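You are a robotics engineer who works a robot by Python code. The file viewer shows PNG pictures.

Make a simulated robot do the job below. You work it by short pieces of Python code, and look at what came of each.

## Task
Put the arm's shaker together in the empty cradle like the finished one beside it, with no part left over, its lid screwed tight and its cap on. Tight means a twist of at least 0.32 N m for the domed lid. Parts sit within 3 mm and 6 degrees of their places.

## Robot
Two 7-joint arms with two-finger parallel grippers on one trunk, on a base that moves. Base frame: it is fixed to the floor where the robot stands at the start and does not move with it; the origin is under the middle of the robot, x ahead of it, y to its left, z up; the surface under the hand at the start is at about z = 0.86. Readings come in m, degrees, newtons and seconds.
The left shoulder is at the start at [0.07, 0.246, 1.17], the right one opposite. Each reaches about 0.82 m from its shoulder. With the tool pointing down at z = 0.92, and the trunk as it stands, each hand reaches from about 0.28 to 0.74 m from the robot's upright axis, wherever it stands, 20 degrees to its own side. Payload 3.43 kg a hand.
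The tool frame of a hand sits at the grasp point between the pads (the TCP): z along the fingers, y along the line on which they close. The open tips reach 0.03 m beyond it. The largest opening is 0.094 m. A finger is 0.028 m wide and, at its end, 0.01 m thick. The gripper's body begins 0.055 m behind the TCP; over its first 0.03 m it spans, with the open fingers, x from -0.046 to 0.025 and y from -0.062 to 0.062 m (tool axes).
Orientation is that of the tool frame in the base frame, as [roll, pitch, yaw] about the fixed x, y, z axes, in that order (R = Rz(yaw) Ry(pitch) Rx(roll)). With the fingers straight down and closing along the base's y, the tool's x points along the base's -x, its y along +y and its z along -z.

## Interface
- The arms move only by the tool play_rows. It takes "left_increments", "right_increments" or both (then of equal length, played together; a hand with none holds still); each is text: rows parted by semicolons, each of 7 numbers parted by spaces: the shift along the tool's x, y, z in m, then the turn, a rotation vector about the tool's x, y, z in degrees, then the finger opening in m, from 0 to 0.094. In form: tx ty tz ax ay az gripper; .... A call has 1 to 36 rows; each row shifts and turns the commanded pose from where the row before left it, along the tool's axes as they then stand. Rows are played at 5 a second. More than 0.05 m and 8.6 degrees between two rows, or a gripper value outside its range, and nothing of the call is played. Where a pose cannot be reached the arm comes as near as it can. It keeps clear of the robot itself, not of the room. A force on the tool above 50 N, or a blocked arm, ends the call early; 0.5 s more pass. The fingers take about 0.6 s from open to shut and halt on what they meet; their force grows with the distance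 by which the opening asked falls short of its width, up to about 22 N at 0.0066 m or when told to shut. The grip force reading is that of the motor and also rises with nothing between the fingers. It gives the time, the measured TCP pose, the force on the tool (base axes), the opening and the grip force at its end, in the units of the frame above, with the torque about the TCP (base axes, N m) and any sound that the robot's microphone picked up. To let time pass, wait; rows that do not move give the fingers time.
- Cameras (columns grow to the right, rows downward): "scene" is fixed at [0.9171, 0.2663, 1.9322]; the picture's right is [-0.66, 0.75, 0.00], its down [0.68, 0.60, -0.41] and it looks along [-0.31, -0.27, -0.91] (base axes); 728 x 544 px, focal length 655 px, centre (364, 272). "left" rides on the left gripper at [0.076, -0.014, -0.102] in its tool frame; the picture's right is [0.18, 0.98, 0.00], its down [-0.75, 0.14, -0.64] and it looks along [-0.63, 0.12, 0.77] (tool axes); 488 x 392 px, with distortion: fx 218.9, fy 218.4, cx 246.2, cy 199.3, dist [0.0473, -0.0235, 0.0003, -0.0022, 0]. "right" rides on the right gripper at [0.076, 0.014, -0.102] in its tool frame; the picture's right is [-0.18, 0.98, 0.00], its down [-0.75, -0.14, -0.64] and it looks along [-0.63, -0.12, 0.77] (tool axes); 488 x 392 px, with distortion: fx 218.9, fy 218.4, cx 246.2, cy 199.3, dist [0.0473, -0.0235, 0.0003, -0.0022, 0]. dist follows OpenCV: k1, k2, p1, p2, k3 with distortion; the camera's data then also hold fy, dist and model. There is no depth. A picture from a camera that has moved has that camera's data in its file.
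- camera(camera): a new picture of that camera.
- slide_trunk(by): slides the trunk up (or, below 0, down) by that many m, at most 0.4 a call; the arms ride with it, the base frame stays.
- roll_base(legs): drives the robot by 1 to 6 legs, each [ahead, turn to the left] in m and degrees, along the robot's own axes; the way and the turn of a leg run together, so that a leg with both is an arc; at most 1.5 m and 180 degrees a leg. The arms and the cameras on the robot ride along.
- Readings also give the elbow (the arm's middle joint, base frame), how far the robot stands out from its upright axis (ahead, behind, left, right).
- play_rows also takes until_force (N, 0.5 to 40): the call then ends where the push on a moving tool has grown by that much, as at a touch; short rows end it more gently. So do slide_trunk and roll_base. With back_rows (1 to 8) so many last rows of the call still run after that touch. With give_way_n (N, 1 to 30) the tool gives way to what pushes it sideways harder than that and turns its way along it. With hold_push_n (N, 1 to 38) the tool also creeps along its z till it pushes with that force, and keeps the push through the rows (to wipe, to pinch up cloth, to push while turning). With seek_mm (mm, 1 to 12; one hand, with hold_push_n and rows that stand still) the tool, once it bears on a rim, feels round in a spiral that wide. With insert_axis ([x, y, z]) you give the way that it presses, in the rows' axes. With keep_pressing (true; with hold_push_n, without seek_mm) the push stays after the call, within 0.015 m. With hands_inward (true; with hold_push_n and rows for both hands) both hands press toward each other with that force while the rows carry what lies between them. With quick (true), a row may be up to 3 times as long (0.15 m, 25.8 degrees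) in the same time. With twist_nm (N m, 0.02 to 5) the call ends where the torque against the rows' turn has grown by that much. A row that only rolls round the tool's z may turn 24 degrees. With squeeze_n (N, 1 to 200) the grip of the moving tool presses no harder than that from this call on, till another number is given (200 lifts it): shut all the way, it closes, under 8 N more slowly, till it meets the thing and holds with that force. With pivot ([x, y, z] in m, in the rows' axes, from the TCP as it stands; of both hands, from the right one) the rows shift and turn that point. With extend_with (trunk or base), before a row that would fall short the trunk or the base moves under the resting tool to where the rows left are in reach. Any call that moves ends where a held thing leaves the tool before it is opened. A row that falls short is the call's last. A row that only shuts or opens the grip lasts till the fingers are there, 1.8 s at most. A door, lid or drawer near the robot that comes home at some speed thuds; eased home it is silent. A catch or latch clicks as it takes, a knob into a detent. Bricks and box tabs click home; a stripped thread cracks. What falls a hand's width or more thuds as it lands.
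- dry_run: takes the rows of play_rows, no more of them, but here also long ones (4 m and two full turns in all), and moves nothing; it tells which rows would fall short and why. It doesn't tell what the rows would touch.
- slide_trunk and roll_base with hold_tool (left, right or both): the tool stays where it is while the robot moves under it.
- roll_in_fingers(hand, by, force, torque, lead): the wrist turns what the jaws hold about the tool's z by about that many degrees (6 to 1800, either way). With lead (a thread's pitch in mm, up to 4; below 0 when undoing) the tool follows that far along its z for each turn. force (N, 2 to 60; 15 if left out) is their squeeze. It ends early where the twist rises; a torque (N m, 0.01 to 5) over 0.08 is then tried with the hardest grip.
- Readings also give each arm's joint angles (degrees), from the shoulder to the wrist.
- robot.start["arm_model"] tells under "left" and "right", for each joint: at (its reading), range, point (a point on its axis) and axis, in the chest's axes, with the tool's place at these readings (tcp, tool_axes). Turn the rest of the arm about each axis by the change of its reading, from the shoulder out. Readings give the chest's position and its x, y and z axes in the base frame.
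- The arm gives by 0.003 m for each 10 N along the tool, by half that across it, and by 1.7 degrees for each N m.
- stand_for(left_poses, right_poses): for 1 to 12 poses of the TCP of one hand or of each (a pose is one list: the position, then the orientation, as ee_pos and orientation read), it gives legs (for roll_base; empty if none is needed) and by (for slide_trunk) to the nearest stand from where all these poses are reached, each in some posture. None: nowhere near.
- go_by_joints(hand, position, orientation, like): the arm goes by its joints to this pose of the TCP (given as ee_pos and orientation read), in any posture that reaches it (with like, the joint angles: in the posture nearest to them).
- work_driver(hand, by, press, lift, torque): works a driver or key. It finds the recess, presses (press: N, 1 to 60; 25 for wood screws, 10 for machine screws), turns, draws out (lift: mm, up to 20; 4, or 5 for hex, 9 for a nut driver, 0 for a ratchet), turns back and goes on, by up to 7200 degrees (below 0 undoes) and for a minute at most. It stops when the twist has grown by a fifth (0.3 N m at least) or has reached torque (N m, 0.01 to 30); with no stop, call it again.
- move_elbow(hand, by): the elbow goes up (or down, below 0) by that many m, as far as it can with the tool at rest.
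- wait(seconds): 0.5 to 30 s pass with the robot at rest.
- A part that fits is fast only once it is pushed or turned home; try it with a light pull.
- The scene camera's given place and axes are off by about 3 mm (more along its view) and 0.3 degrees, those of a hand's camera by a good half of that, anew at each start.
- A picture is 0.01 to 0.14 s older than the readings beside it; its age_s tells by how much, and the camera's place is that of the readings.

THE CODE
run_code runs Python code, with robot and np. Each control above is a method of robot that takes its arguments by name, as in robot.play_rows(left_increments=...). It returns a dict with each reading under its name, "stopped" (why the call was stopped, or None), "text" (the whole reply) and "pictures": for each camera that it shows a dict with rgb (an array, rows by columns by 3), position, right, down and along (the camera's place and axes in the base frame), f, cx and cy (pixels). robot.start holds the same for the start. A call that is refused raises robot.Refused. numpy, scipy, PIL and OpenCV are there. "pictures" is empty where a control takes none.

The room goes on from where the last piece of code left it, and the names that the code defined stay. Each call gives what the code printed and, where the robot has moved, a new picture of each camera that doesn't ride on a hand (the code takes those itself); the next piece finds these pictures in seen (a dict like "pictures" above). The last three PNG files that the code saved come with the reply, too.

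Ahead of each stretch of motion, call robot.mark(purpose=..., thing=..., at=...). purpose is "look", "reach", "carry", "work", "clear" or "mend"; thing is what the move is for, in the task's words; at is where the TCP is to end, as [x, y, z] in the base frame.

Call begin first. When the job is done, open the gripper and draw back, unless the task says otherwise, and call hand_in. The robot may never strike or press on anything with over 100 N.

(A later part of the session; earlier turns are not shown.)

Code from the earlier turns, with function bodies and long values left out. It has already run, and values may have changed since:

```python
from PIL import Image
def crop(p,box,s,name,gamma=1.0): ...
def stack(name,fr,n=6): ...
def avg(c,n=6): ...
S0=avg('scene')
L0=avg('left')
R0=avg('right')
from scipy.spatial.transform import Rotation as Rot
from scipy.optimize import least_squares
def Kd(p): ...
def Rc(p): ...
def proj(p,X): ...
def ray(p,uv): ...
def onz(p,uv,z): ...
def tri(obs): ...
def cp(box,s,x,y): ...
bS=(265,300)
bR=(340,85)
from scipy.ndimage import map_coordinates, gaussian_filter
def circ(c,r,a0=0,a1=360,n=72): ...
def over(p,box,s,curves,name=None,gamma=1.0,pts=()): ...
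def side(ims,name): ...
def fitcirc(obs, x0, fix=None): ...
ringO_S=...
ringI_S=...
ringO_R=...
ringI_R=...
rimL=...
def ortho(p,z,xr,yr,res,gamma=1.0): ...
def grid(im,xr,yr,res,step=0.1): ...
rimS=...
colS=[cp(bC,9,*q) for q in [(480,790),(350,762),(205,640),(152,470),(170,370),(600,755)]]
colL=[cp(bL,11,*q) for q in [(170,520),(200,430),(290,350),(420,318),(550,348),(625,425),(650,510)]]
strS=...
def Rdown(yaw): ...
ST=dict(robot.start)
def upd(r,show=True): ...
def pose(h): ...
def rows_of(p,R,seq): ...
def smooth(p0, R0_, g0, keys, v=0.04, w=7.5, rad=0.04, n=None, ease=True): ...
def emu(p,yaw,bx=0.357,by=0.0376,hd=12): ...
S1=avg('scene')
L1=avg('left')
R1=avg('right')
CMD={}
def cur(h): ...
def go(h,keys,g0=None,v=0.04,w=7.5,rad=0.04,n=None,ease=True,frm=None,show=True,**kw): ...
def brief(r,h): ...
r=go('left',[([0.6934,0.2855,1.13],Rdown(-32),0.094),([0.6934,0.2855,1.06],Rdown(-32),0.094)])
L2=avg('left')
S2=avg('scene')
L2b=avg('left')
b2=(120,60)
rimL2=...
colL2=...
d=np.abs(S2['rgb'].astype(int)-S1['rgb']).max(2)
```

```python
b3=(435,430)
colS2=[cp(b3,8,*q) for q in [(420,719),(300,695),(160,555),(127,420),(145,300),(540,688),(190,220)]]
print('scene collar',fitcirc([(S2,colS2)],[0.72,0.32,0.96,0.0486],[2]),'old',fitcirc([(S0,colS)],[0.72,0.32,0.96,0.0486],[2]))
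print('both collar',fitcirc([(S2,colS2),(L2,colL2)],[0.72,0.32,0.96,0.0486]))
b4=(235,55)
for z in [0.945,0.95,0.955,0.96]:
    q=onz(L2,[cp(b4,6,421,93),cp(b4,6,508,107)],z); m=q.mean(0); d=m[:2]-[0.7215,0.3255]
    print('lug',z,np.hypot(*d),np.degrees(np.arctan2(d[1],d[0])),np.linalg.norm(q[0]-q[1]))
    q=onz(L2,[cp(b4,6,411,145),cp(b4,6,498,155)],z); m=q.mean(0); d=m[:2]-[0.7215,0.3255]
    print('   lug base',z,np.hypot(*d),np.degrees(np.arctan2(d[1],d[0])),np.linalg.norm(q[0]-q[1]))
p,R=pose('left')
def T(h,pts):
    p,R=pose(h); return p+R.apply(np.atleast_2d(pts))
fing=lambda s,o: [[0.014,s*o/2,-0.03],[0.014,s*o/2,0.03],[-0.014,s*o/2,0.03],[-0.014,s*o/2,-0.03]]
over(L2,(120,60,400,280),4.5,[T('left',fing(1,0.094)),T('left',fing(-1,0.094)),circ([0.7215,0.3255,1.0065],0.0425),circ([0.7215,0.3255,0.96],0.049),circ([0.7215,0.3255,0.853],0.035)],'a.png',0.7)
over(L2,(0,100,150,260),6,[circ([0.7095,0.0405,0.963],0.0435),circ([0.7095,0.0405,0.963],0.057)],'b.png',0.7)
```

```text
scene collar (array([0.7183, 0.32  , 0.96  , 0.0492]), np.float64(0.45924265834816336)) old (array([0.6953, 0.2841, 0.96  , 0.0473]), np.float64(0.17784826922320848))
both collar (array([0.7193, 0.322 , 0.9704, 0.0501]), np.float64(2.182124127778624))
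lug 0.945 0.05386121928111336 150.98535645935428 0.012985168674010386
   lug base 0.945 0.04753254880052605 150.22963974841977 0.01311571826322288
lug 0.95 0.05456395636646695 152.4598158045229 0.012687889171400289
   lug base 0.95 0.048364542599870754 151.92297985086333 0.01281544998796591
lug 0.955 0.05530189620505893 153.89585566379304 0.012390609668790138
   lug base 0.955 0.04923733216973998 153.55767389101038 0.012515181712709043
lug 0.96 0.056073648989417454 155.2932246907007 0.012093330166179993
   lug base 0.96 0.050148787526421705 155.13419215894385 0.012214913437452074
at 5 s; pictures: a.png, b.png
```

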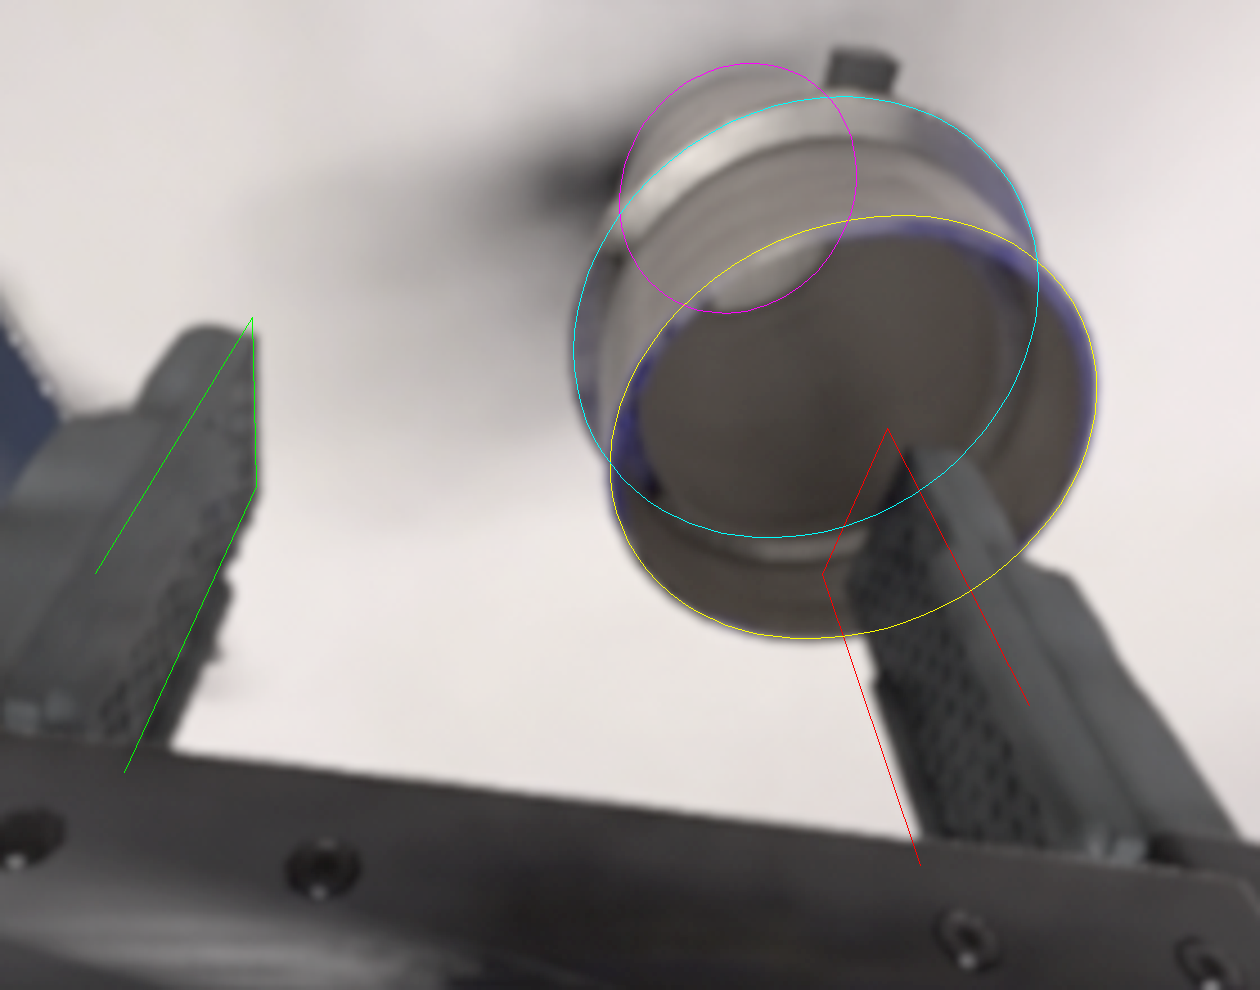

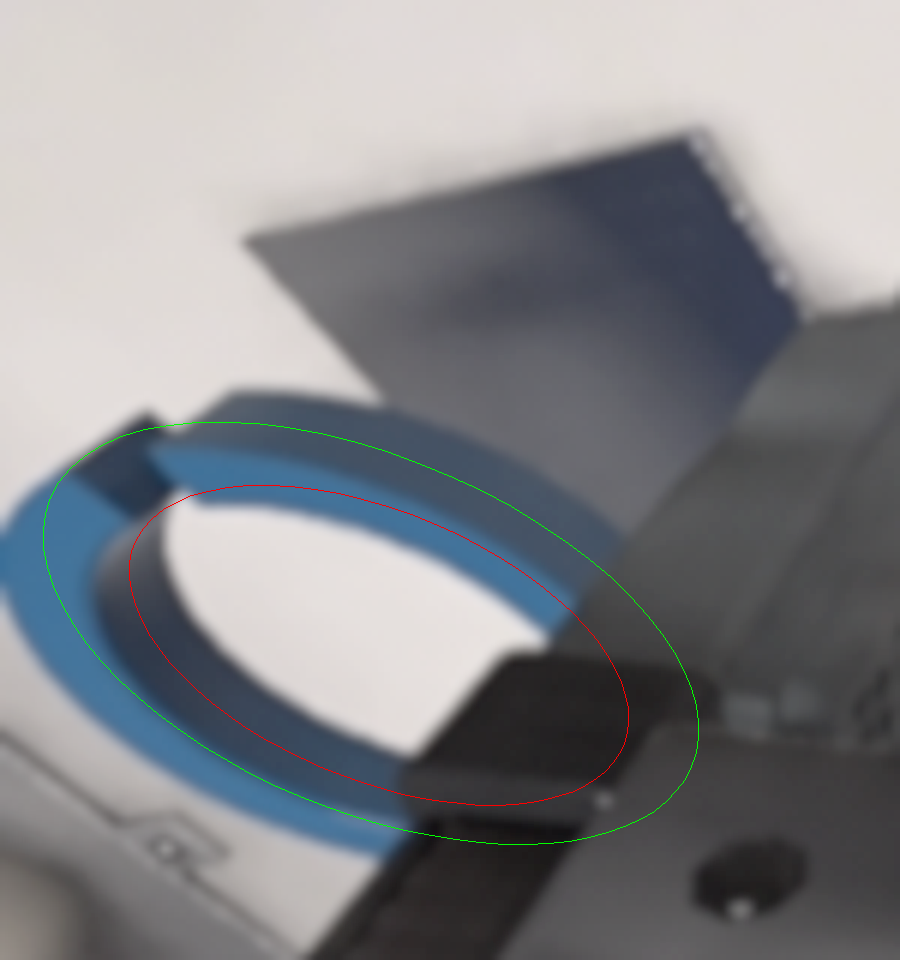

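```python
import copy
# bundle adjustment: circles (cx,cy,z,r) and points (x,y,z), camera mount errors, pose noise
IM={}  # name -> (cam, picture)
def addim(n,cam,p): IM[n]=(cam,p)
for n,cam,p in [('S0','scene',S0),('S2','scene',S2),('L0','left',L0),('L1','left',L1),('L2','left',L2),('R0','right',R0),('R1','right',R1)]: addim(n,cam,p)
CIR={};PT={};LINK=[]
def C(name,x0,**obs):
    if name in CIR: CIR[name][1].update(obs)
    else: CIR[name]=[np.array(x0,float),obs]
def Pt(name,x0,**obs):
    if name in PT: PT[name][1].update(obs)
    else: PT[name]=[np.array(x0,float),obs]
b5=(0,100)
C('ringO',[.7095,.0405,.965,.057],S0=ringO_S,R0=ringO_R,L2=[cp(b5,6,*q) for q in [(160,446),(250,448),(350,470),(450,515),(560,592),(70,472),(10,520),(20,620),(100,715),(220,797),(370,857)]])
C('ringI',[.7095,.0405,.965,.0435],S0=ringI_S,R0=ringI_R,L2=[cp(b5,6,*q) for q in [(205,506),(290,508),(390,537),(480,585),(545,635),(125,525),(92,590),(125,670),(210,745),(320,800),(385,820)]])
C('rim0',[.6934,.2855,1.005,.0422],S0=rimS,L0=rimL)
C('col0',[.6934,.2855,.962,.0486],S0=colS,L0=colL)
C('rim2',[.721,.324,1.005,.0422],L2=rimL2)
C('col2',[.721,.324,.962,.0486],L2=colL2,S2=colS2)
C('str',[.885,-.17,.856,.039],S0=strS,R1=[cp((170,0),12,*q) for q in [(380,36),(500,75),(600,180),(655,320),(660,460),(600,620),(450,693),(320,660),(200,530),(145,350),(165,190),(260,75)]])
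Pt('neck',[1.026,-.027,.912],S0=cp((135,450),6,198,232),L1=cp((0,60),9,162,428),R1=cp((245,82),10,1052-720,432))
Pt('knob',[.885,-.17,.875],S0=cp((145,330),6,731-520,210),R1=cp((170,0),12,388,392))
Pt('pc1',[.658,.1066,.857],S0=cp(bS,7,905,530),R0=cp(bR,7,1222-650,82),L0=(378/2-.5,268/2-.5),L2=cp(b5,6,703,128))
Pt('pc2',[.643,-.012,.857],R0=cp(bR,7,815-650,103),L0=(272/2-.5,236/2-.5),L2=cp(b5,6,238,240))
Pt('tab',[.72,.11,.857],S0=cp(bS,7,750,728),L0=(382/2-.5,315/2-.5))
Pt('rtab',[.79,-.235,.857],S0=cp((80,190),6,705,700),R0=cp((200,145),8,545,238),L0=(97/2-.5,318/2-.5),L2=cp(b5,6,167,850))
Pt('rpc',[.73,-.24,.857],S0=cp((80,190),6,848,550),R0=cp((200,145),8,508,78))
Pt('rpc3',[.889,-.26,.857],S0=cp((80,190),6,400,882),R1=(338/2.2-.5,72/2.2-.5))
Pt('slA',[.654,.039,.965],S0=cp(bS,7,706,187),L2=cp(b5,6,70,474))
Pt('slB',[.654,.057,.965],S0=cp(bS,7,762,243),R0=cp(bR,7,1265-650,222),L2=cp(b5,6,150,448))
Pt('captop',[.495,-.118,.876],S0=cp((335,210),10,1248-1020,185),R0=(634/2-.5,50/2-.5),L0=(103/2-.5,45/2-.5))
LINK+=[('ringO','ringI',[0,1,2]),('rim0','col0',[0,1]),('rim2','col2',[0,1]),('rim0','rim2',[2,3]),('col0','col2',[2,3])]
def corr(p,d):
    q=dict(p); M=Rc(p); q['position']=p['position']+M.T@d[:3]
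    M2=Rot.from_rotvec(np.radians(d[3:])).as_matrix().T@M
    q['right'],q['down'],q['along']=M2; return q
def fproj(p,X):
    M=np.array([p['right'],p['down'],p['along']]); Y=(np.atleast_2d(X)-p['position'])@M.T
    x=Y[:,0]/Y[:,2];y=Y[:,1]/Y[:,2]; k=p.get('dist',np.zeros(5)); r2=x*x+y*y; a=1+k[0]*r2+k[1]*r2*r2
    return np.c_[p['f']*(x*a+2*k[2]*x*y+k[3]*(r2+2*x*x))+p['cx'],p.get('fy',p['f'])*(y*a+k[2]*(r2+2*y*y)+2*k[3]*x*y)+p['cy']]
def cres(p,pts,c):
    pts=np.array(pts);X=np.atleast_2d(onz(p,pts,c[2]));a=np.arctan2(X[:,1]-c[1],X[:,0]-c[0])
    f=lambda a:fproj(p,np.c_[c[0]+c[3]*np.cos(a),c[1]+c[3]*np.sin(a),np.full(len(a),c[2])])
    u=f(a);t=f(a+0.01)-f(a-0.01);t/=np.linalg.norm(t,axis=1)[:,None];e=pts-u
    return e[:,0]*t[:,1]-e[:,1]*t[:,0]
MOUNT={c:np.zeros(6) for c in['scene','left','right']}
EXTRA=[]
def BA(verbose=True):
    global MOUNT,CAM,GEO
    hs=[n for n in IM if IM[n][0]!='scene']; cn=list(CIR);pn=list(PT)
    x0=np.r_[np.zeros(18+6*len(hs)),np.concatenate([CIR[n][0] for n in cn]),np.concatenate([PT[n][0] for n in pn])]
    sm={'scene':np.array([.003,.003,.005,.3,.3,.3]),'left':np.array([.0017]*3+[.18]*3),'right':np.array([.0017]*3+[.18]*3)}
    sp=np.array([.0008]*3+[.08]*3)
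    def un(x):
        m={c:x[6*i:6*i+6] for i,c in enumerate(sm)}; k=18; cams={}; nz={}
        for n in IM:
            c,p=IM[n]; d=m[c].copy()
            if c!='scene': nz[n]=x[k:k+6]; d+=nz[n]; k+=6
            cams[n]=corr(p,d)
        G={}
        for n in cn: G[n]=x[k:k+4];k+=4
        for n in pn: G[n]=x[k:k+3];k+=3
        return m,nz,cams,G
    def f(x,rep=False):
        m,nz,cams,G=un(x); o=[m[c]/sm[c] for c in sm]+[v/sp for v in nz.values()]
        for n in cn:
            for i,pts in CIR[n][1].items():
                e=cres(cams[i],pts,G[n]); o.append(e/0.7)
                if rep: print('  ',n,i,np.round(e.mean(),2),np.round(e.std(),2))
        for n in pn:
            for i,uv in PT[n][1].items():
                e=fproj(cams[i],G[n])[0]-uv; o.append(e/0.5)
                if rep and np.abs(e).max()>0.8: print('  ',n,i,e.round(1))
        for a,b,ix in LINK: o.append((G[a][ix]-G[b][ix])/0.0002)
        for e in EXTRA: o.append(np.atleast_1d(e(m,cams,G)))
        return np.concatenate(o)
    s=least_squares(f,x0,x_scale='jac',loss='soft_l1',f_scale=1.5)
    m,nz,CAM,GEO=un(s.x); MOUNT=m
    if verbose:
        f(s.x,True)
        for c in m: print(c,m[c])
        for n in nz: print(n,nz[n])
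    for n in GEO: print(n,GEO[n])
BA()
```

```text
ringO S0 -0.17 0.38
   ringO R0 -0.03 0.33
   ringO L2 0.35 0.72
   ringI S0 0.06 0.33
   ringI R0 0.03 0.71
   ringI L2 0.08 0.54
   rim0 S0 -0.54 0.44
   rim0 L0 0.11 0.18
   col0 S0 0.04 0.25
   col0 L0 0.23 0.24
   rim2 L2 0.2 0.35
   col2 L2 -0.02 0.39
   col2 S2 -0.25 0.79
   str S0 -0.22 0.13
   str R1 0.16 0.18
   pc1 L0 [0.8 0.8]
   pc2 L0 [-0.8 -0.2]
scene [ 0.0006 -0.0014 -0.0048  0.0249  0.154   0.2166]
left [-0.0015 -0.001   0.0016 -0.1715  0.0993 -0.0999]
right [ 0.0015  0.0017 -0.0002 -0.0034  0.199   0.1676]
L0 [ 0.0005  0.0007 -0.0006 -0.0563  0.0092 -0.0484]
L1 [-0.0001  0.     -0.0001  0.002  -0.0139 -0.0036]
L2 [-0.0008 -0.0012  0.0014  0.0207  0.0235  0.031 ]
R0 [ 0.0006  0.0004  0.0001 -0.0114  0.0504  0.0576]
R1 [-0.0002 -0.     -0.0001  0.0108 -0.015  -0.0243]
ringO [0.7087 0.0424 0.9699 0.0567]
ringI [0.7086 0.0424 0.9697 0.0435]
rim0 [0.6928 0.2863 1.0069 0.042 ]
col0 [0.6928 0.2863 0.9619 0.0482]
rim2 [0.7189 0.3232 1.0069 0.0417]
col2 [0.7188 0.3231 0.9619 0.0483]
str [ 0.8821 -0.168   0.8614  0.0386]
neck [ 1.0238 -0.0253  0.9195]
knob [ 0.8818 -0.1678  0.8825]
pc1 [0.6584 0.1091 0.8639]
pc2 [ 0.6417 -0.0086  0.8646]
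tab [0.7187 0.1127 0.8633]
rtab [ 0.7902 -0.2307  0.8652]
rpc [ 0.7291 -0.2348  0.8642]
rpc3 [ 0.8853 -0.2582  0.8595]
slA [0.6531 0.0415 0.9712]
slB [0.6542 0.0585 0.9705]
captop [ 0.4954 -0.1138  0.8843]
at 5 s; pictures: none, as the robot has not moved
```

```python
def shot(c,n=5): 
    return avg(c,n)
def cal(c,p): return corr(p,MOUNT[c])
robot.mark(purpose='reach',thing='shaker cup',at=[0.7195,0.3238,1.005])
r=go('left',[([0.7195,0.3238,1.049],Rdown(-27.5),0.094)],v=0.025)
L3=shot('left'); q=cal('left',L3)
c=[0.7195,0.3238]
over(q,(120,60,400,280),4.5,[T('left',fing(1,0.094)),T('left',fing(-1,0.094)),circ(c+[1.008],0.042),circ(c+[0.963],0.0483)],'a.png',0.7)
```

```text
stopped: None
   time_s: 6.3
   left_ee_pos: [0.7205, 0.3259, 1.0498]
   left_orientation: [-180.0, 0.1, 152.4]
   left_force: [-0.3, -0.4, -0.2]
   left_moment: [-0.02, 0.02, 0.0]
   left_opening: 0.0939
   left_grasp_force: 0.0
   left_joint angles: [146.0, 50.2, 41.3, 123.2, -37.0, -86.8, 40.0]
   left_elbow: [0.4616, 0.5238, 1.3233]
   left joints allow a turn about the tool's z of: [270.0, -190.0]
   chest position: [0.3593, 0.036, 1.1694]
at 6 s; pictures: scene, a.png
```

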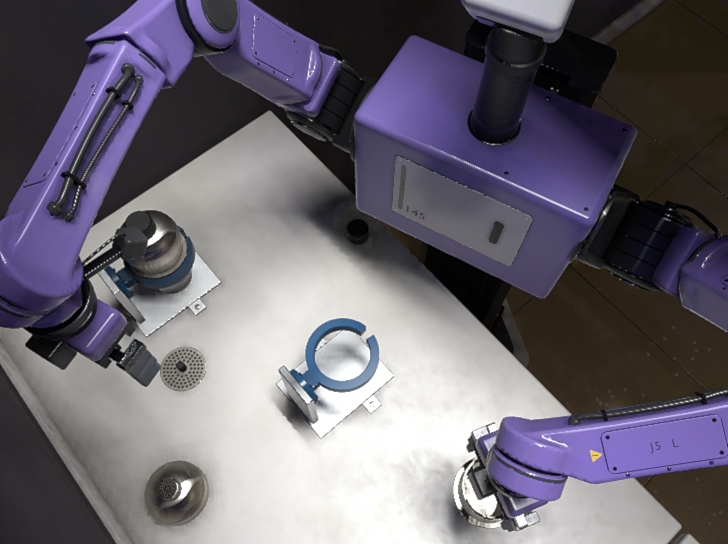

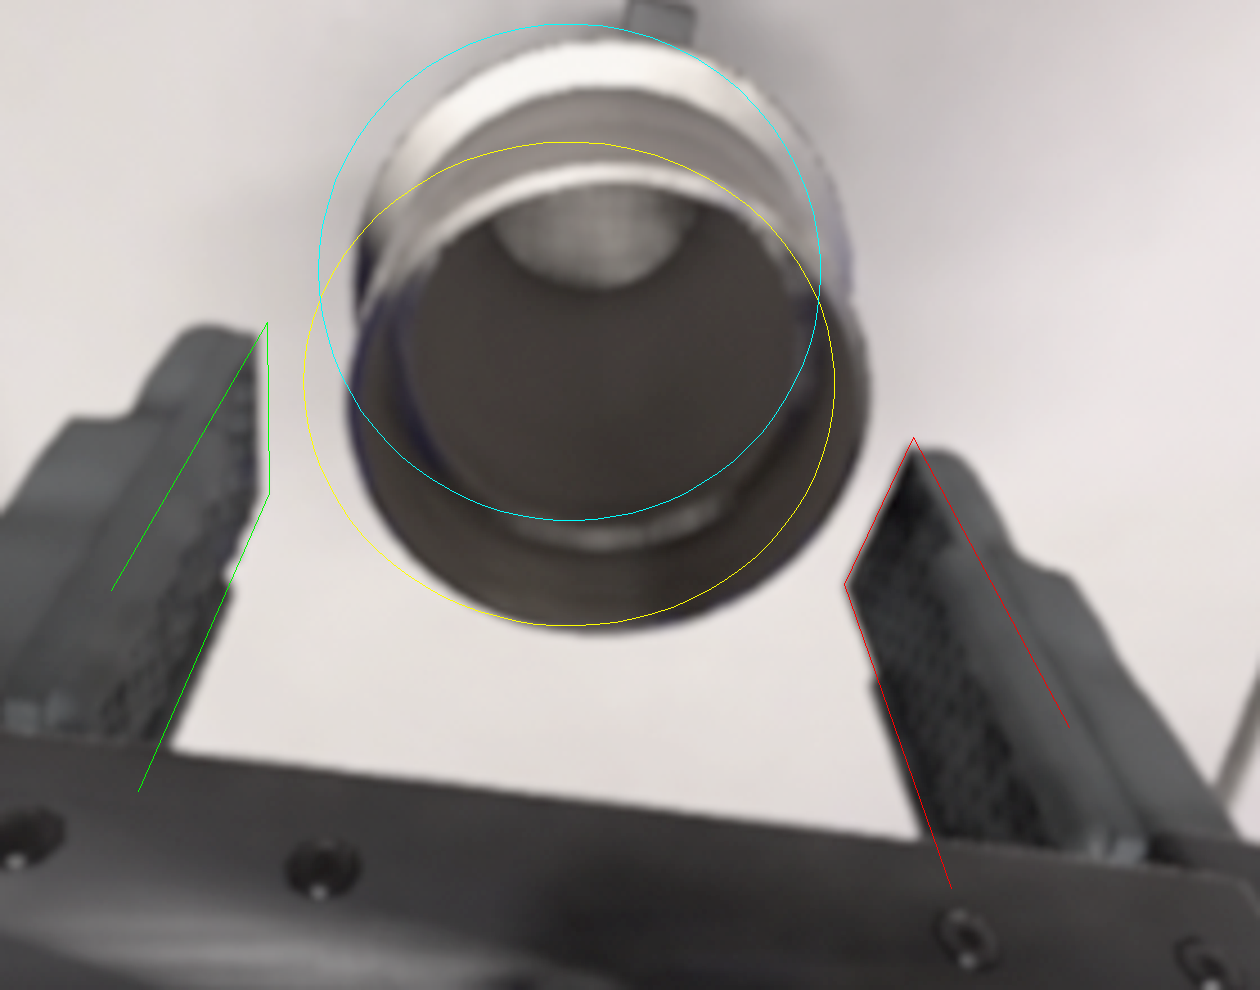

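```python
S3=shot('scene')
r=upd(robot.wait(seconds=1.0),False); brief(r,'left')
L4=shot('left');S4=shot('scene')
print(L3['position'],L4['position'])
side([crop(S,(435,440,550,544),4,None) for S in (S2,S3,S4)],'a.png')
side([crop(L,(170,45,340,215),4,None,0.8) for L in (L3,L4)],'b.png')
```

```text
stopped: None
   time_s: 7.3
   left_ee_pos: [0.7205, 0.3256, 1.0496]
   left_orientation: [179.9, 0.1, 152.4]
   left_force: [0.0, -0.5, -1.1]
   left_mean force: [-0.05, -0.05, -0.01]
   left_moment: [0.01, 0.03, 0.0]
   left_opening: 0.0939
   left_grasp_force: 0.0
   left_joint angles: [146.0, 50.1, 41.3, 123.2, -37.1, -86.7, 40.1]
   left_elbow: [0.4616, 0.5238, 1.3233]
   chest position: [0.3593, 0.036, 1.1694]
[0.6456 0.348  1.1526] [0.6455 0.3475 1.1523]
at 7 s; pictures: scene, a.png, b.png
```

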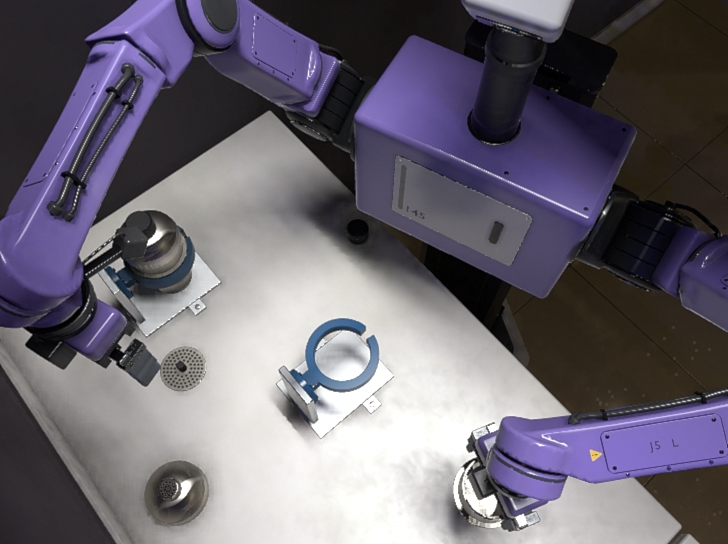

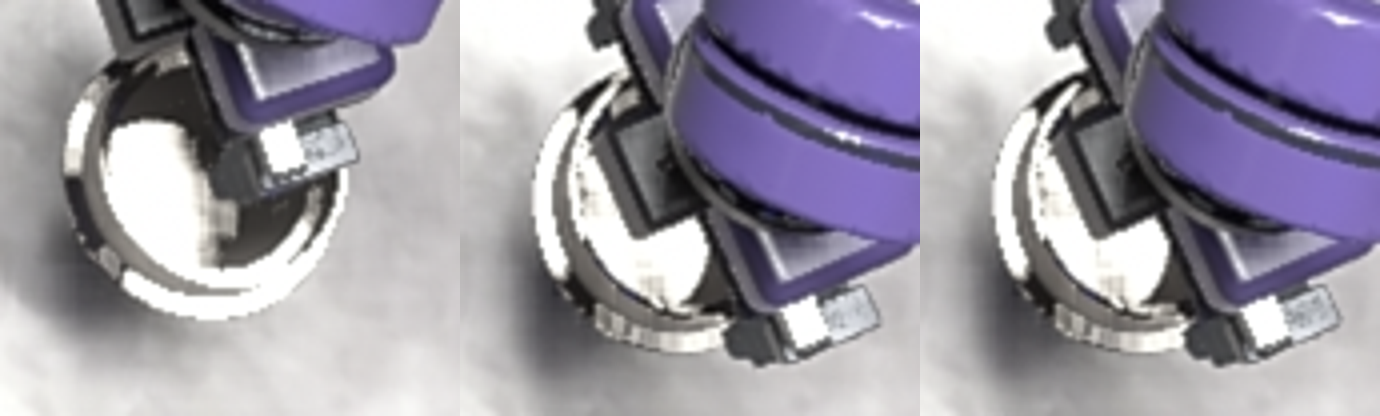

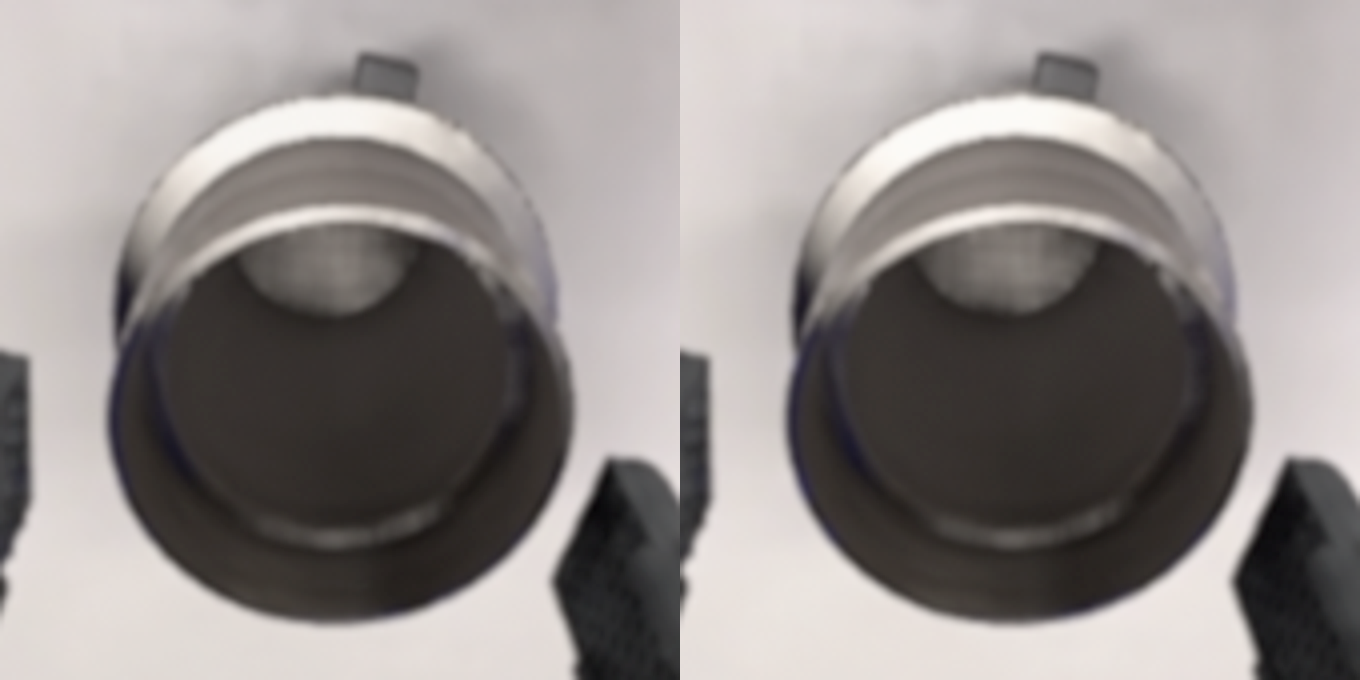

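```python
def edges(p,c,angs,rng=2.5,sign=0,ch=None,sig=0.5,minamp=4):
    g=p['rgb'].astype(float); g=g.mean(2) if ch is None else g@np.array(ch,float)
    g=gaussian_filter(g,sig); out=[]
    for a in np.radians(angs):
        f=lambda a,dr=0:fproj(p,[c[0]+(c[3]+dr)*np.cos(a),c[1]+(c[3]+dr)*np.sin(a),c[2]])[0]
        u=f(a);t=f(a+.01)-f(a-.01);t/=np.linalg.norm(t);nn=np.array([t[1],-t[0]])
        if nn@(f(a,.001)-u)<0: nn=-nn
        s=np.arange(-rng,rng+.01,0.1)
        pr=np.mean([map_coordinates(g,[u[1]+s*nn[1]+k*t[1],u[0]+s*nn[0]+k*t[0]],order=3,prefilter=False) for k in(-1,0,1)],0)
        d=np.gradient(pr,0.1); d=np.abs(d) if sign==0 else d*sign
        i=np.argmax(d)
        if 1<i<len(s)-2 and d[i]>minamp: out.append(u+s[i]*nn)
    return out
q=cal('left',L4)
b6=(170,45)
pts=[cp(b6,4,*z) for z in [(340,205),(450,228),(573,400),(540,515),(450,595),(335,625),(220,597),(135,510),(110,410),(220,235)]]
x,_=fitcirc([(q,pts)],[.725,.33,1.008,.042],[2]);print(x,_)
rim4=edges(q,x,list(range(-115,65,8)),2,+1)+edges(q,x,list(range(135,185,8)),2,-1)
for z in [1.004,1.007,1.010]: print(fitcirc([(q,rim4)],[.725,.33,z,.042],[2]))
x,_=fitcirc([(q,rim4)],[.725,.33,1.008,.042],[2])
cpts=[cp(b6,4,*z) for z in [(340,94),(450,122),(530,205),(558,300),(230,120),(140,215),(113,310)]]
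for z in [0.96,0.963,0.966]: print('col',fitcirc([(q,cpts)],[.725,.33,z,.048],[2]))
for z in [0.95,0.955,0.96]:
    w=onz(q,[cp(b6,4,360,52),cp(b6,4,420,65)],z); d=w.mean(0)[:2]-x[:2]; print('lug',np.hypot(*d),np.degrees(np.arctan2(d[1],d[0])),np.linalg.norm(w[0]-w[1]))
over(q,(170,45,340,215),5,[circ(x,x[3])],'a.png',0.8,rim4)
p,R=pose('left'); print(R.inv().apply(x[:3]-p))
```

```text
[0.7233 0.3287 1.008  0.0416] 0.30578100135951153
(array([0.7256, 0.328 , 1.004 , 0.043 ]), np.float64(0.0659211514978266))
(array([0.7239, 0.3283, 1.007 , 0.0421]), np.float64(0.06457057290478065))
(array([0.7223, 0.3287, 1.01  , 0.0412]), np.float64(0.06321999450522507))
col (array([0.7244, 0.3287, 0.96  , 0.0491]), np.float64(0.1823417754970621))
col (array([0.7232, 0.329 , 0.963 , 0.0483]), np.float64(0.17946642490333634))
col (array([0.7219, 0.3292, 0.966 , 0.0476]), np.float64(0.17659125516058072))
lug 0.053297344582719786 151.96199801987137 0.011866034251858197
lug 0.05389608088672017 152.5238324516372 0.011570018237162118
lug 0.05449988540911253 153.0732696135533 0.01127400222246604
[-0.0011  0.0038  0.0416]
at 7 s; pictures: a.png
```

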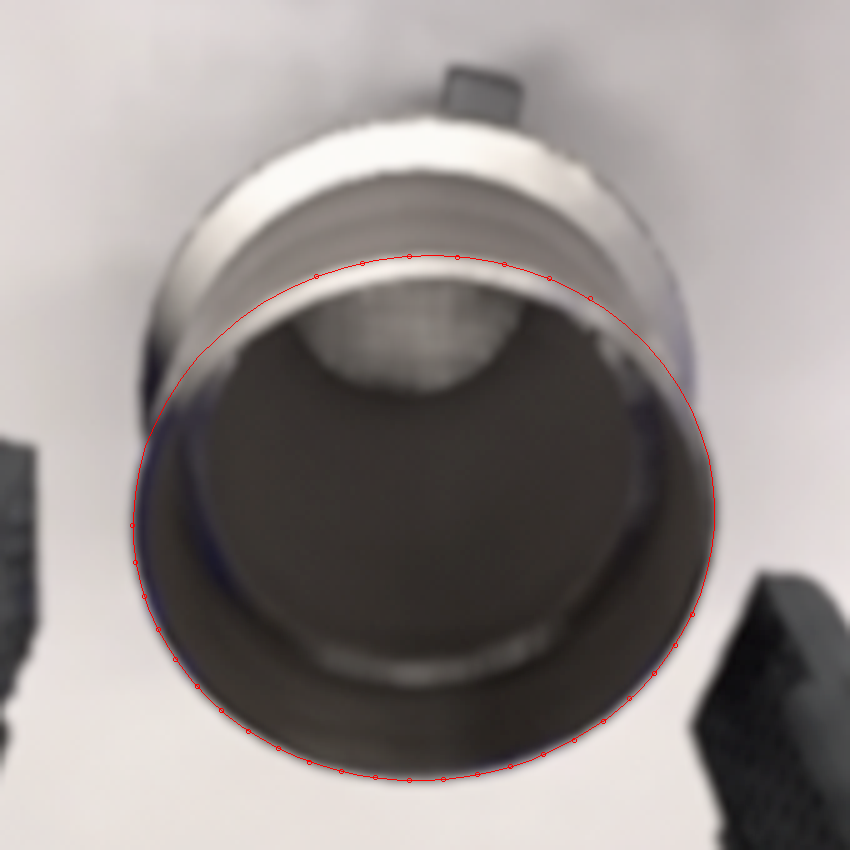

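```python
robot.mark(purpose='reach',thing='shaker cup',at=[0.7238,0.3288,1.005])
r=go('left',[([0.7238,0.3288,1.040],Rdown(-27.5),0.094),([0.7238,0.3288,1.005],Rdown(-27.5),0.094)],v=0.012,rad=0.005,until_force=6)
L5=shot('left'); q=cal('left',L5)
over(q,(120,20,400,280),4,[T('left',fing(1,0.094)),T('left',fing(-1,0.094)),circ([.7238,.3288,1.0075],0.042),circ([.7238,.3288,0.963],0.0483)],'a.png',0.7)
```

```text
stopped: None
   time_s: 9.7
   left_ee_pos: [0.7236, 0.3283, 1.0061]
   left_orientation: [179.9, 0.0, 152.4]
   left_force: [-0.1, -0.1, -1.7]
   left_moment: [0.02, 0.01, 0.02]
   left_opening: 0.0939
   left_grasp_force: 0.1
   left_joint angles: [139.9, 50.0, 40.0, 123.6, -45.2, -80.8, 39.5]
   left_elbow: [0.4769, 0.5266, 1.3118]
   left joints allow a turn about the tool's z of: [230.0, -210.0]
   chest position: [0.3593, 0.036, 1.1692]
at 10 s; pictures: scene, a.png
```

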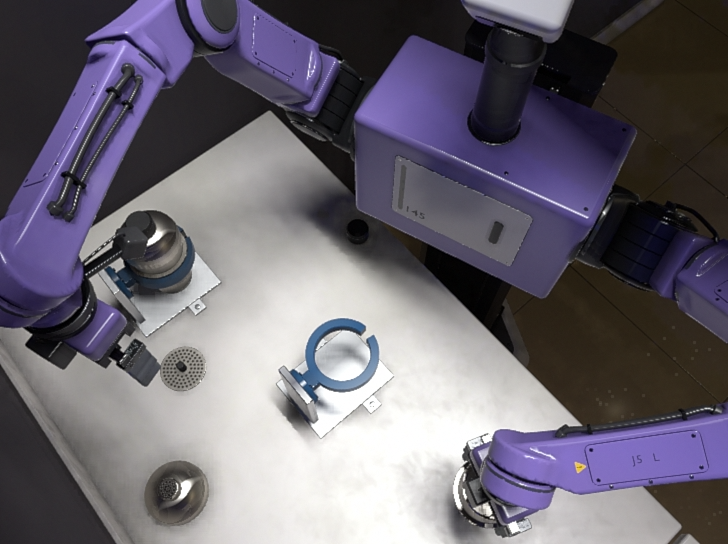

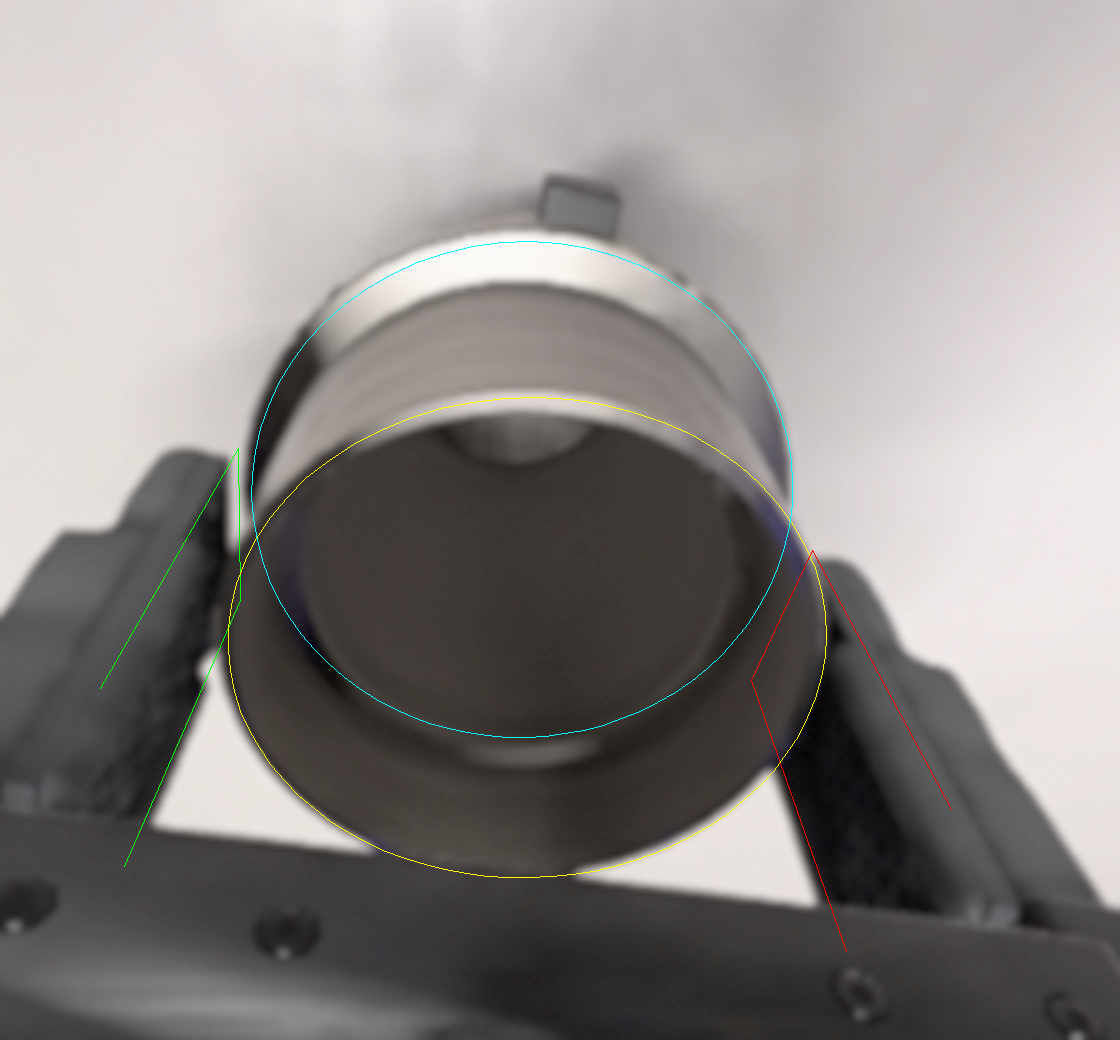

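```python
def grip(h,g,n=1,**kw):
    r=robot.play_rows(**{h+'_increments':'; '.join([f'0 0 0 0 0 0 {g}']*n)},**kw); CMD[h+'g']=g; upd(r,False); brief(r,h); return r
r=grip('left',0.0)
L6=shot('left')
assert 0.078<ST['left_opening']<0.087
robot.mark(purpose='carry',thing='shaker cup',at=[0.7087,0.0424,1.016])
r=go('left',[([0.7238,0.31,1.135],Rdown(-25),0),([0.7087,0.0424,1.14],Rdown(-8),0),([0.7087,0.0424,1.128],Rdown(-8),0)],v=0.035,rad=0.08)
L7=shot('left');S7=shot('scene'); q=cal('left',L7)
ring=GEO['ringO'][:3]
over(q,(120,0,400,260),4,[circ(ring,0.0567),circ(ring,0.0435)],'a.png',0.7)
crop(S7,(250,280,470,470),5,'b.png')
```

```text
stopped: None
   time_s: 10.6
   left_ee_pos: [0.7235, 0.3285, 1.0059]
   left_orientation: [-180.0, 0.0, 152.4]
   left_force: [-0.9, -0.1, -0.2]
   left_mean force: [-0.31, 0.01, 0.11]
   left_moment: [0.03, 0.0, -0.03]
   left_opening: 0.0857
   left_grasp_force: 22.1
   left_joint angles: [139.9, 50.0, 40.0, 123.6, -45.3, -80.8, 39.5]
   left_elbow: [0.4769, 0.5266, 1.3118]
   left joints allow a turn about the tool's z of: [230.0, -210.0]
   chest position: [0.3592, 0.036, 1.1692]
stopped: None
   time_s: 13.7
   left_ee_pos: [0.7083, 0.0429, 1.1276]
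   left_orientation: [180.0, 0.3, 172.0]
   left_force: [-0.4, 0.1, -1.5]
   left_moment: [0.01, -0.03, 0.01]
   left_opening: 0.0856
   left_grasp_force: 22.2
   left_joint angles: [151.3, 2.1, 62.2, 102.0, -5.6, -80.4, 73.5]
   left_elbow: [0.5273, 0.3049, 1.4175]
   left joints allow a turn about the tool's z of: [320.0, -120.0]
   chest position: [0.3595, 0.0362, 1.1694]
at 14 s; pictures: scene, a.png, b.png
```

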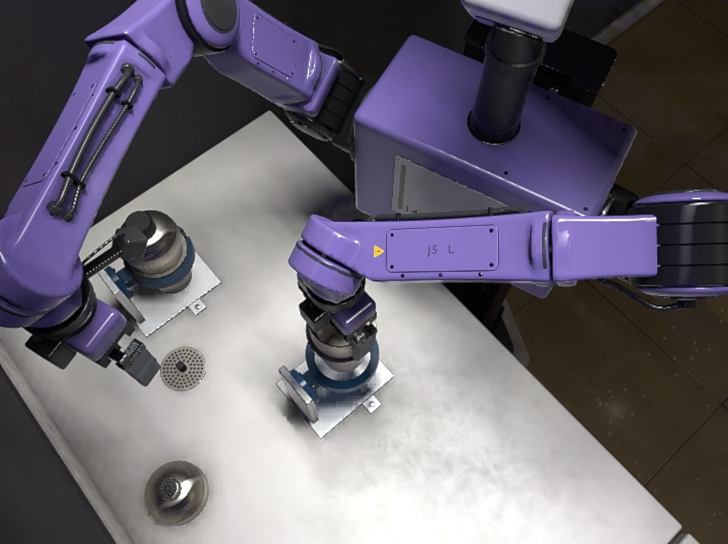

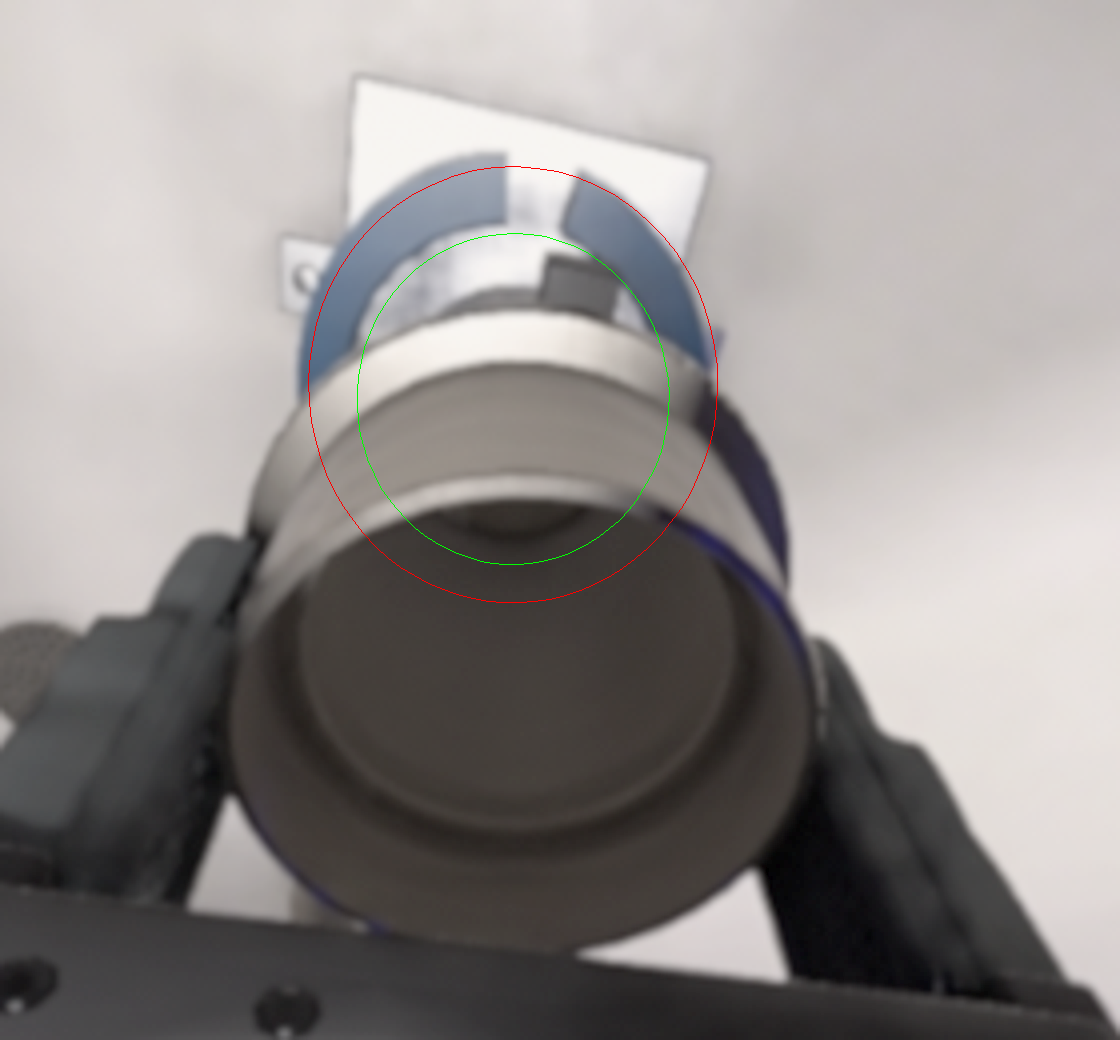

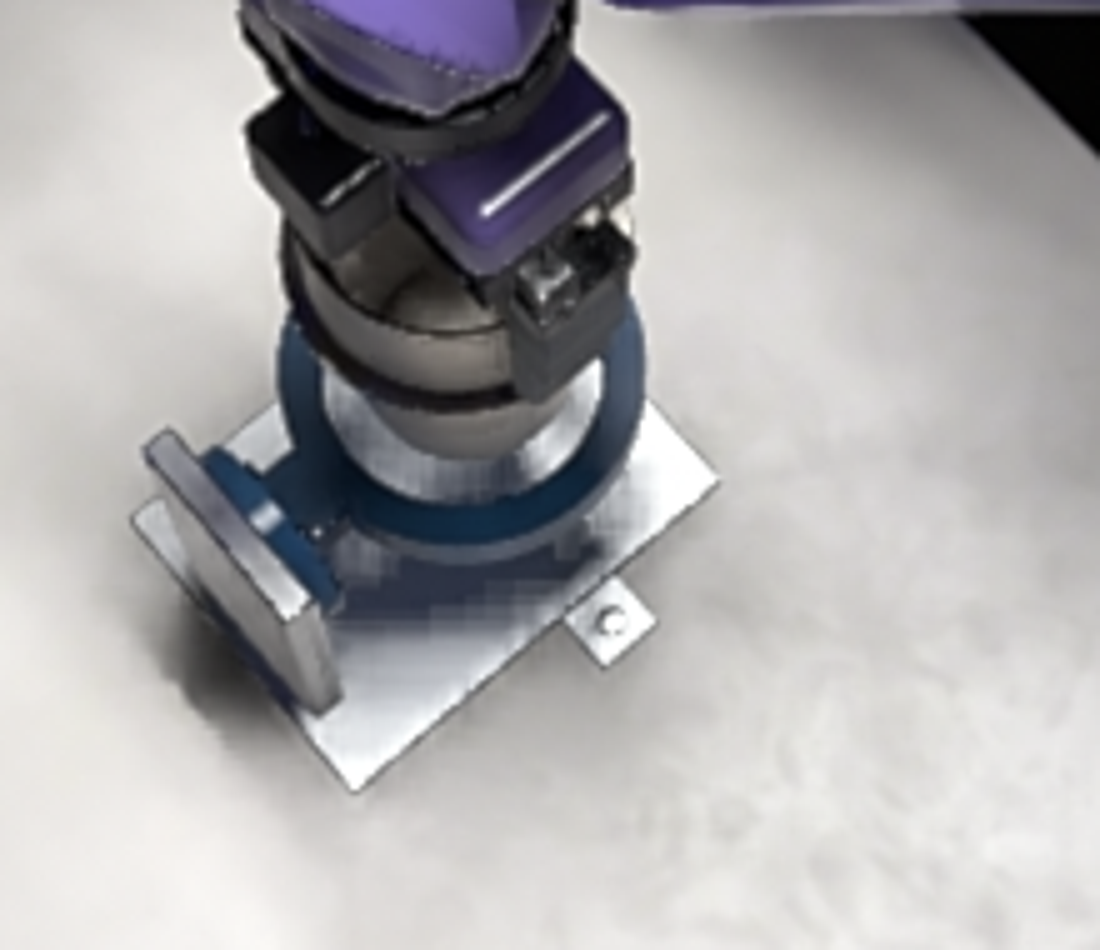

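```python
addim('L4','left',L4);addim('L5','left',L5);addim('L7','left',L7)
b7=(120,20);b8=(120,0)
q5=cal('left',L5); q7=cal('left',L7)
rim5=[cp(b7,4,*z) for z in [(530,388),(400,410),(650,411),(740,468),(826,620),(810,720),(770,780),(680,843),(585,872),(375,848),(280,778),(237,700),(228,620),(290,480)]]
x,_=fitcirc([(q5,rim5)],[.725,.33,1.007,.042],[2]);print(x,_)
col5=[cp(b7,4,*z) for z in [(530,228),(400,253),(310,322),(252,430),(650,257),(740,338),(790,460)]]
C('rim4',[.724,.328,1.007,.042],L4=rim4,L5=rim5); C('col4',[.724,.328,.963,.048],L4=cpts,L5=col5)
LINK+=[('rim4','col4',[0,1]),('rim0','rim4',[2,3]),('col0','col4',[2,3])]
ro7=[cp(b8,4,*z) for z in [(500,152),(440,162),(380,197),(330,255),(303,330),(299,385),(585,170),(640,213),(685,275),(708,345)]]
ri7=[cp(b8,4,*z) for z in [(500,224),(450,232),(400,264),(365,310),(570,237),(615,275),(645,322)]]
xo,_=fitcirc([(q7,ro7)],[.708,.042,.97,.0567],[2,3]);xi,_2=fitcirc([(q7,ri7)],[.708,.042,.97,.0435],[2,3]);print(xo,_,xi,_2)
C('ringO',0,L7=ro7);C('ringI',0,L7=ri7)
Pt('pc1',0,L7=cp(b8,4,711,160));Pt('pc2',0,L7=cp(b8,4,355,73));Pt('slA',0,L7=cp(b8,4,507,153));Pt('slB',0,L7=cp(b8,4,580,168))
BA(False); print(MOUNT)
q7=cal('left',L7)
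rim7=[cp(b8,4,*z) for z in [(530,472),(400,496),(650,495),(740,552),(805,650),(810,790),(770,862),(680,923),(590,950),(375,928),(280,858),(238,785),(230,700),(290,565)]]
col7=[cp(b8,4,*z) for z in [(530,308),(400,334),(310,402),(252,510),(650,338),(740,420),(790,550)]]
p,R=pose('left'); dz=p[2]-1.0059
xr_,e=fitcirc([(q7,rim7)],[.708,.042,GEO['rim4'][2]+dz,.042],[2]);print('held rim',xr_,e)
xc_,e=fitcirc([(q7,col7)],[.708,.042,GEO['col4'][2]+dz,.042],[2]);print('held col',xc_,e)
xo,_=fitcirc([(q7,ro7)],GEO['ringO'],[2,3]);xi,_2=fitcirc([(q7,ri7)],GEO['ringI'],[2,3]);print('ring',xo,_,xi,_2)
w=onz(q7,[cp(b8,4,507,153),cp(b8,4,580,168),cp(b8,4,507,224),cp(b8,4,563,232)],GEO['ringO'][2]); d=w[:,:2]-xo[:2]; print('slot',np.degrees(np.arctan2(d[:,1],d[:,0])),np.linalg.norm(w[0]-w[1]),np.linalg.norm(w[2]-w[3]))
w=onz(q7,[cp(b8,4,545,254),cp(b8,4,621,272)],0.952+dz); d=w[:,:2]-xr_[:2]; print('lug',np.degrees(np.arctan2(d[:,1],d[:,0])),np.linalg.norm(w[0]-w[1]))
```

```text
[0.7238 0.3288 1.007  0.0426] 0.3857667253687839
[0.7063 0.0398 0.97   0.0567] 0.317817119079599 [0.7068 0.0395 0.97   0.0435] 0.22829616712000209
ringO [0.7079 0.0412 0.9692 0.0568]
ringI [0.7079 0.0412 0.9691 0.0434]
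rim0 [0.6923 0.2853 1.0078 0.0418]
col0 [0.6923 0.2853 0.9621 0.0482]
rim2 [0.7182 0.3225 1.0078 0.0415]
col2 [0.7182 0.3224 0.9621 0.0482]
str [ 0.8814 -0.1693  0.8608  0.0387]
rim4 [0.7236 0.3288 1.0079 0.0417]
col4 [0.7234 0.3288 0.9621 0.0483]
neck [ 1.0235 -0.0265  0.9185]
knob [ 0.8812 -0.1691  0.882 ]
pc1 [0.6576 0.1081 0.8631]
pc2 [ 0.6409 -0.0092  0.8642]
tab [0.718  0.1118 0.8634]
rtab [ 0.7892 -0.2322  0.8644]
rpc [ 0.7283 -0.2362  0.8635]
rpc3 [ 0.8847 -0.2597  0.8586]
slA [0.6517 0.0396 0.9695]
slB [0.6532 0.0571 0.9696]
captop [ 0.4946 -0.1149  0.8835]
{'scene': array([ 0.0001, -0.0026, -0.0046,  0.0255,  0.1617,  0.2062]), 'left': array([-0.001 , -0.0004,  0.0023, -0.0939,  0.0034,  0.0059]), 'right': array([ 0.0008,  0.0013, -0.0001,  0.0312,  0.1425,  0.1534])}
held rim [0.7087 0.0434 1.1296 0.0418] 0.5130994465819028
held col [0.7078 0.0428 1.0838 0.0482] 0.23690782653051434
ring [0.707  0.0402 0.9692 0.0568] 0.3071149897183891 [0.7072 0.0398 0.9691 0.0434] 0.21188036390354711
slot [-178.1502  164.0769 -178.3824  163.1417] 0.017583623753418046 0.013959602750292403
lug [179.3174 166.8227] 0.011818318031338973
at 14 s; pictures: none, as the robot has not moved
```

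```python
p,R=pose('left'); tgt=p[:2]+[-0.0009,-0.0028]
r=go('left',[([*tgt,1.115],Rdown(-8.3),0),([*tgt,1.05],Rdown(-8.3),0)],v=0.018,rad=0.006)
L8=shot('left'); q=cal('left',L8)
over(q,(120,0,400,260),4,[circ([.7071,.04,.9692],0.0567),circ([.7071,.04,.9692],0.0435)],'a.png',0.7)
```

```text
stopped: None
   time_s: 15.6
   left_ee_pos: [0.7079, 0.0392, 1.0501]
   left_orientation: [-179.7, -0.1, 171.6]
   left_force: [-0.3, 1.2, -1.5]
   left_moment: [0.0, 0.01, -0.01]
   left_opening: 0.0856
   left_grasp_force: 22.0
   left_joint angles: [146.1, -2.1, 58.5, 106.6, -14.6, -67.0, 71.6]
   left_elbow: [0.5551, 0.2944, 1.3998]
   left joints allow a turn about the tool's z of: [320.0, -100.0]
   chest position: [0.3595, 0.0359, 1.169]
at 16 s; pictures: scene, a.png
```

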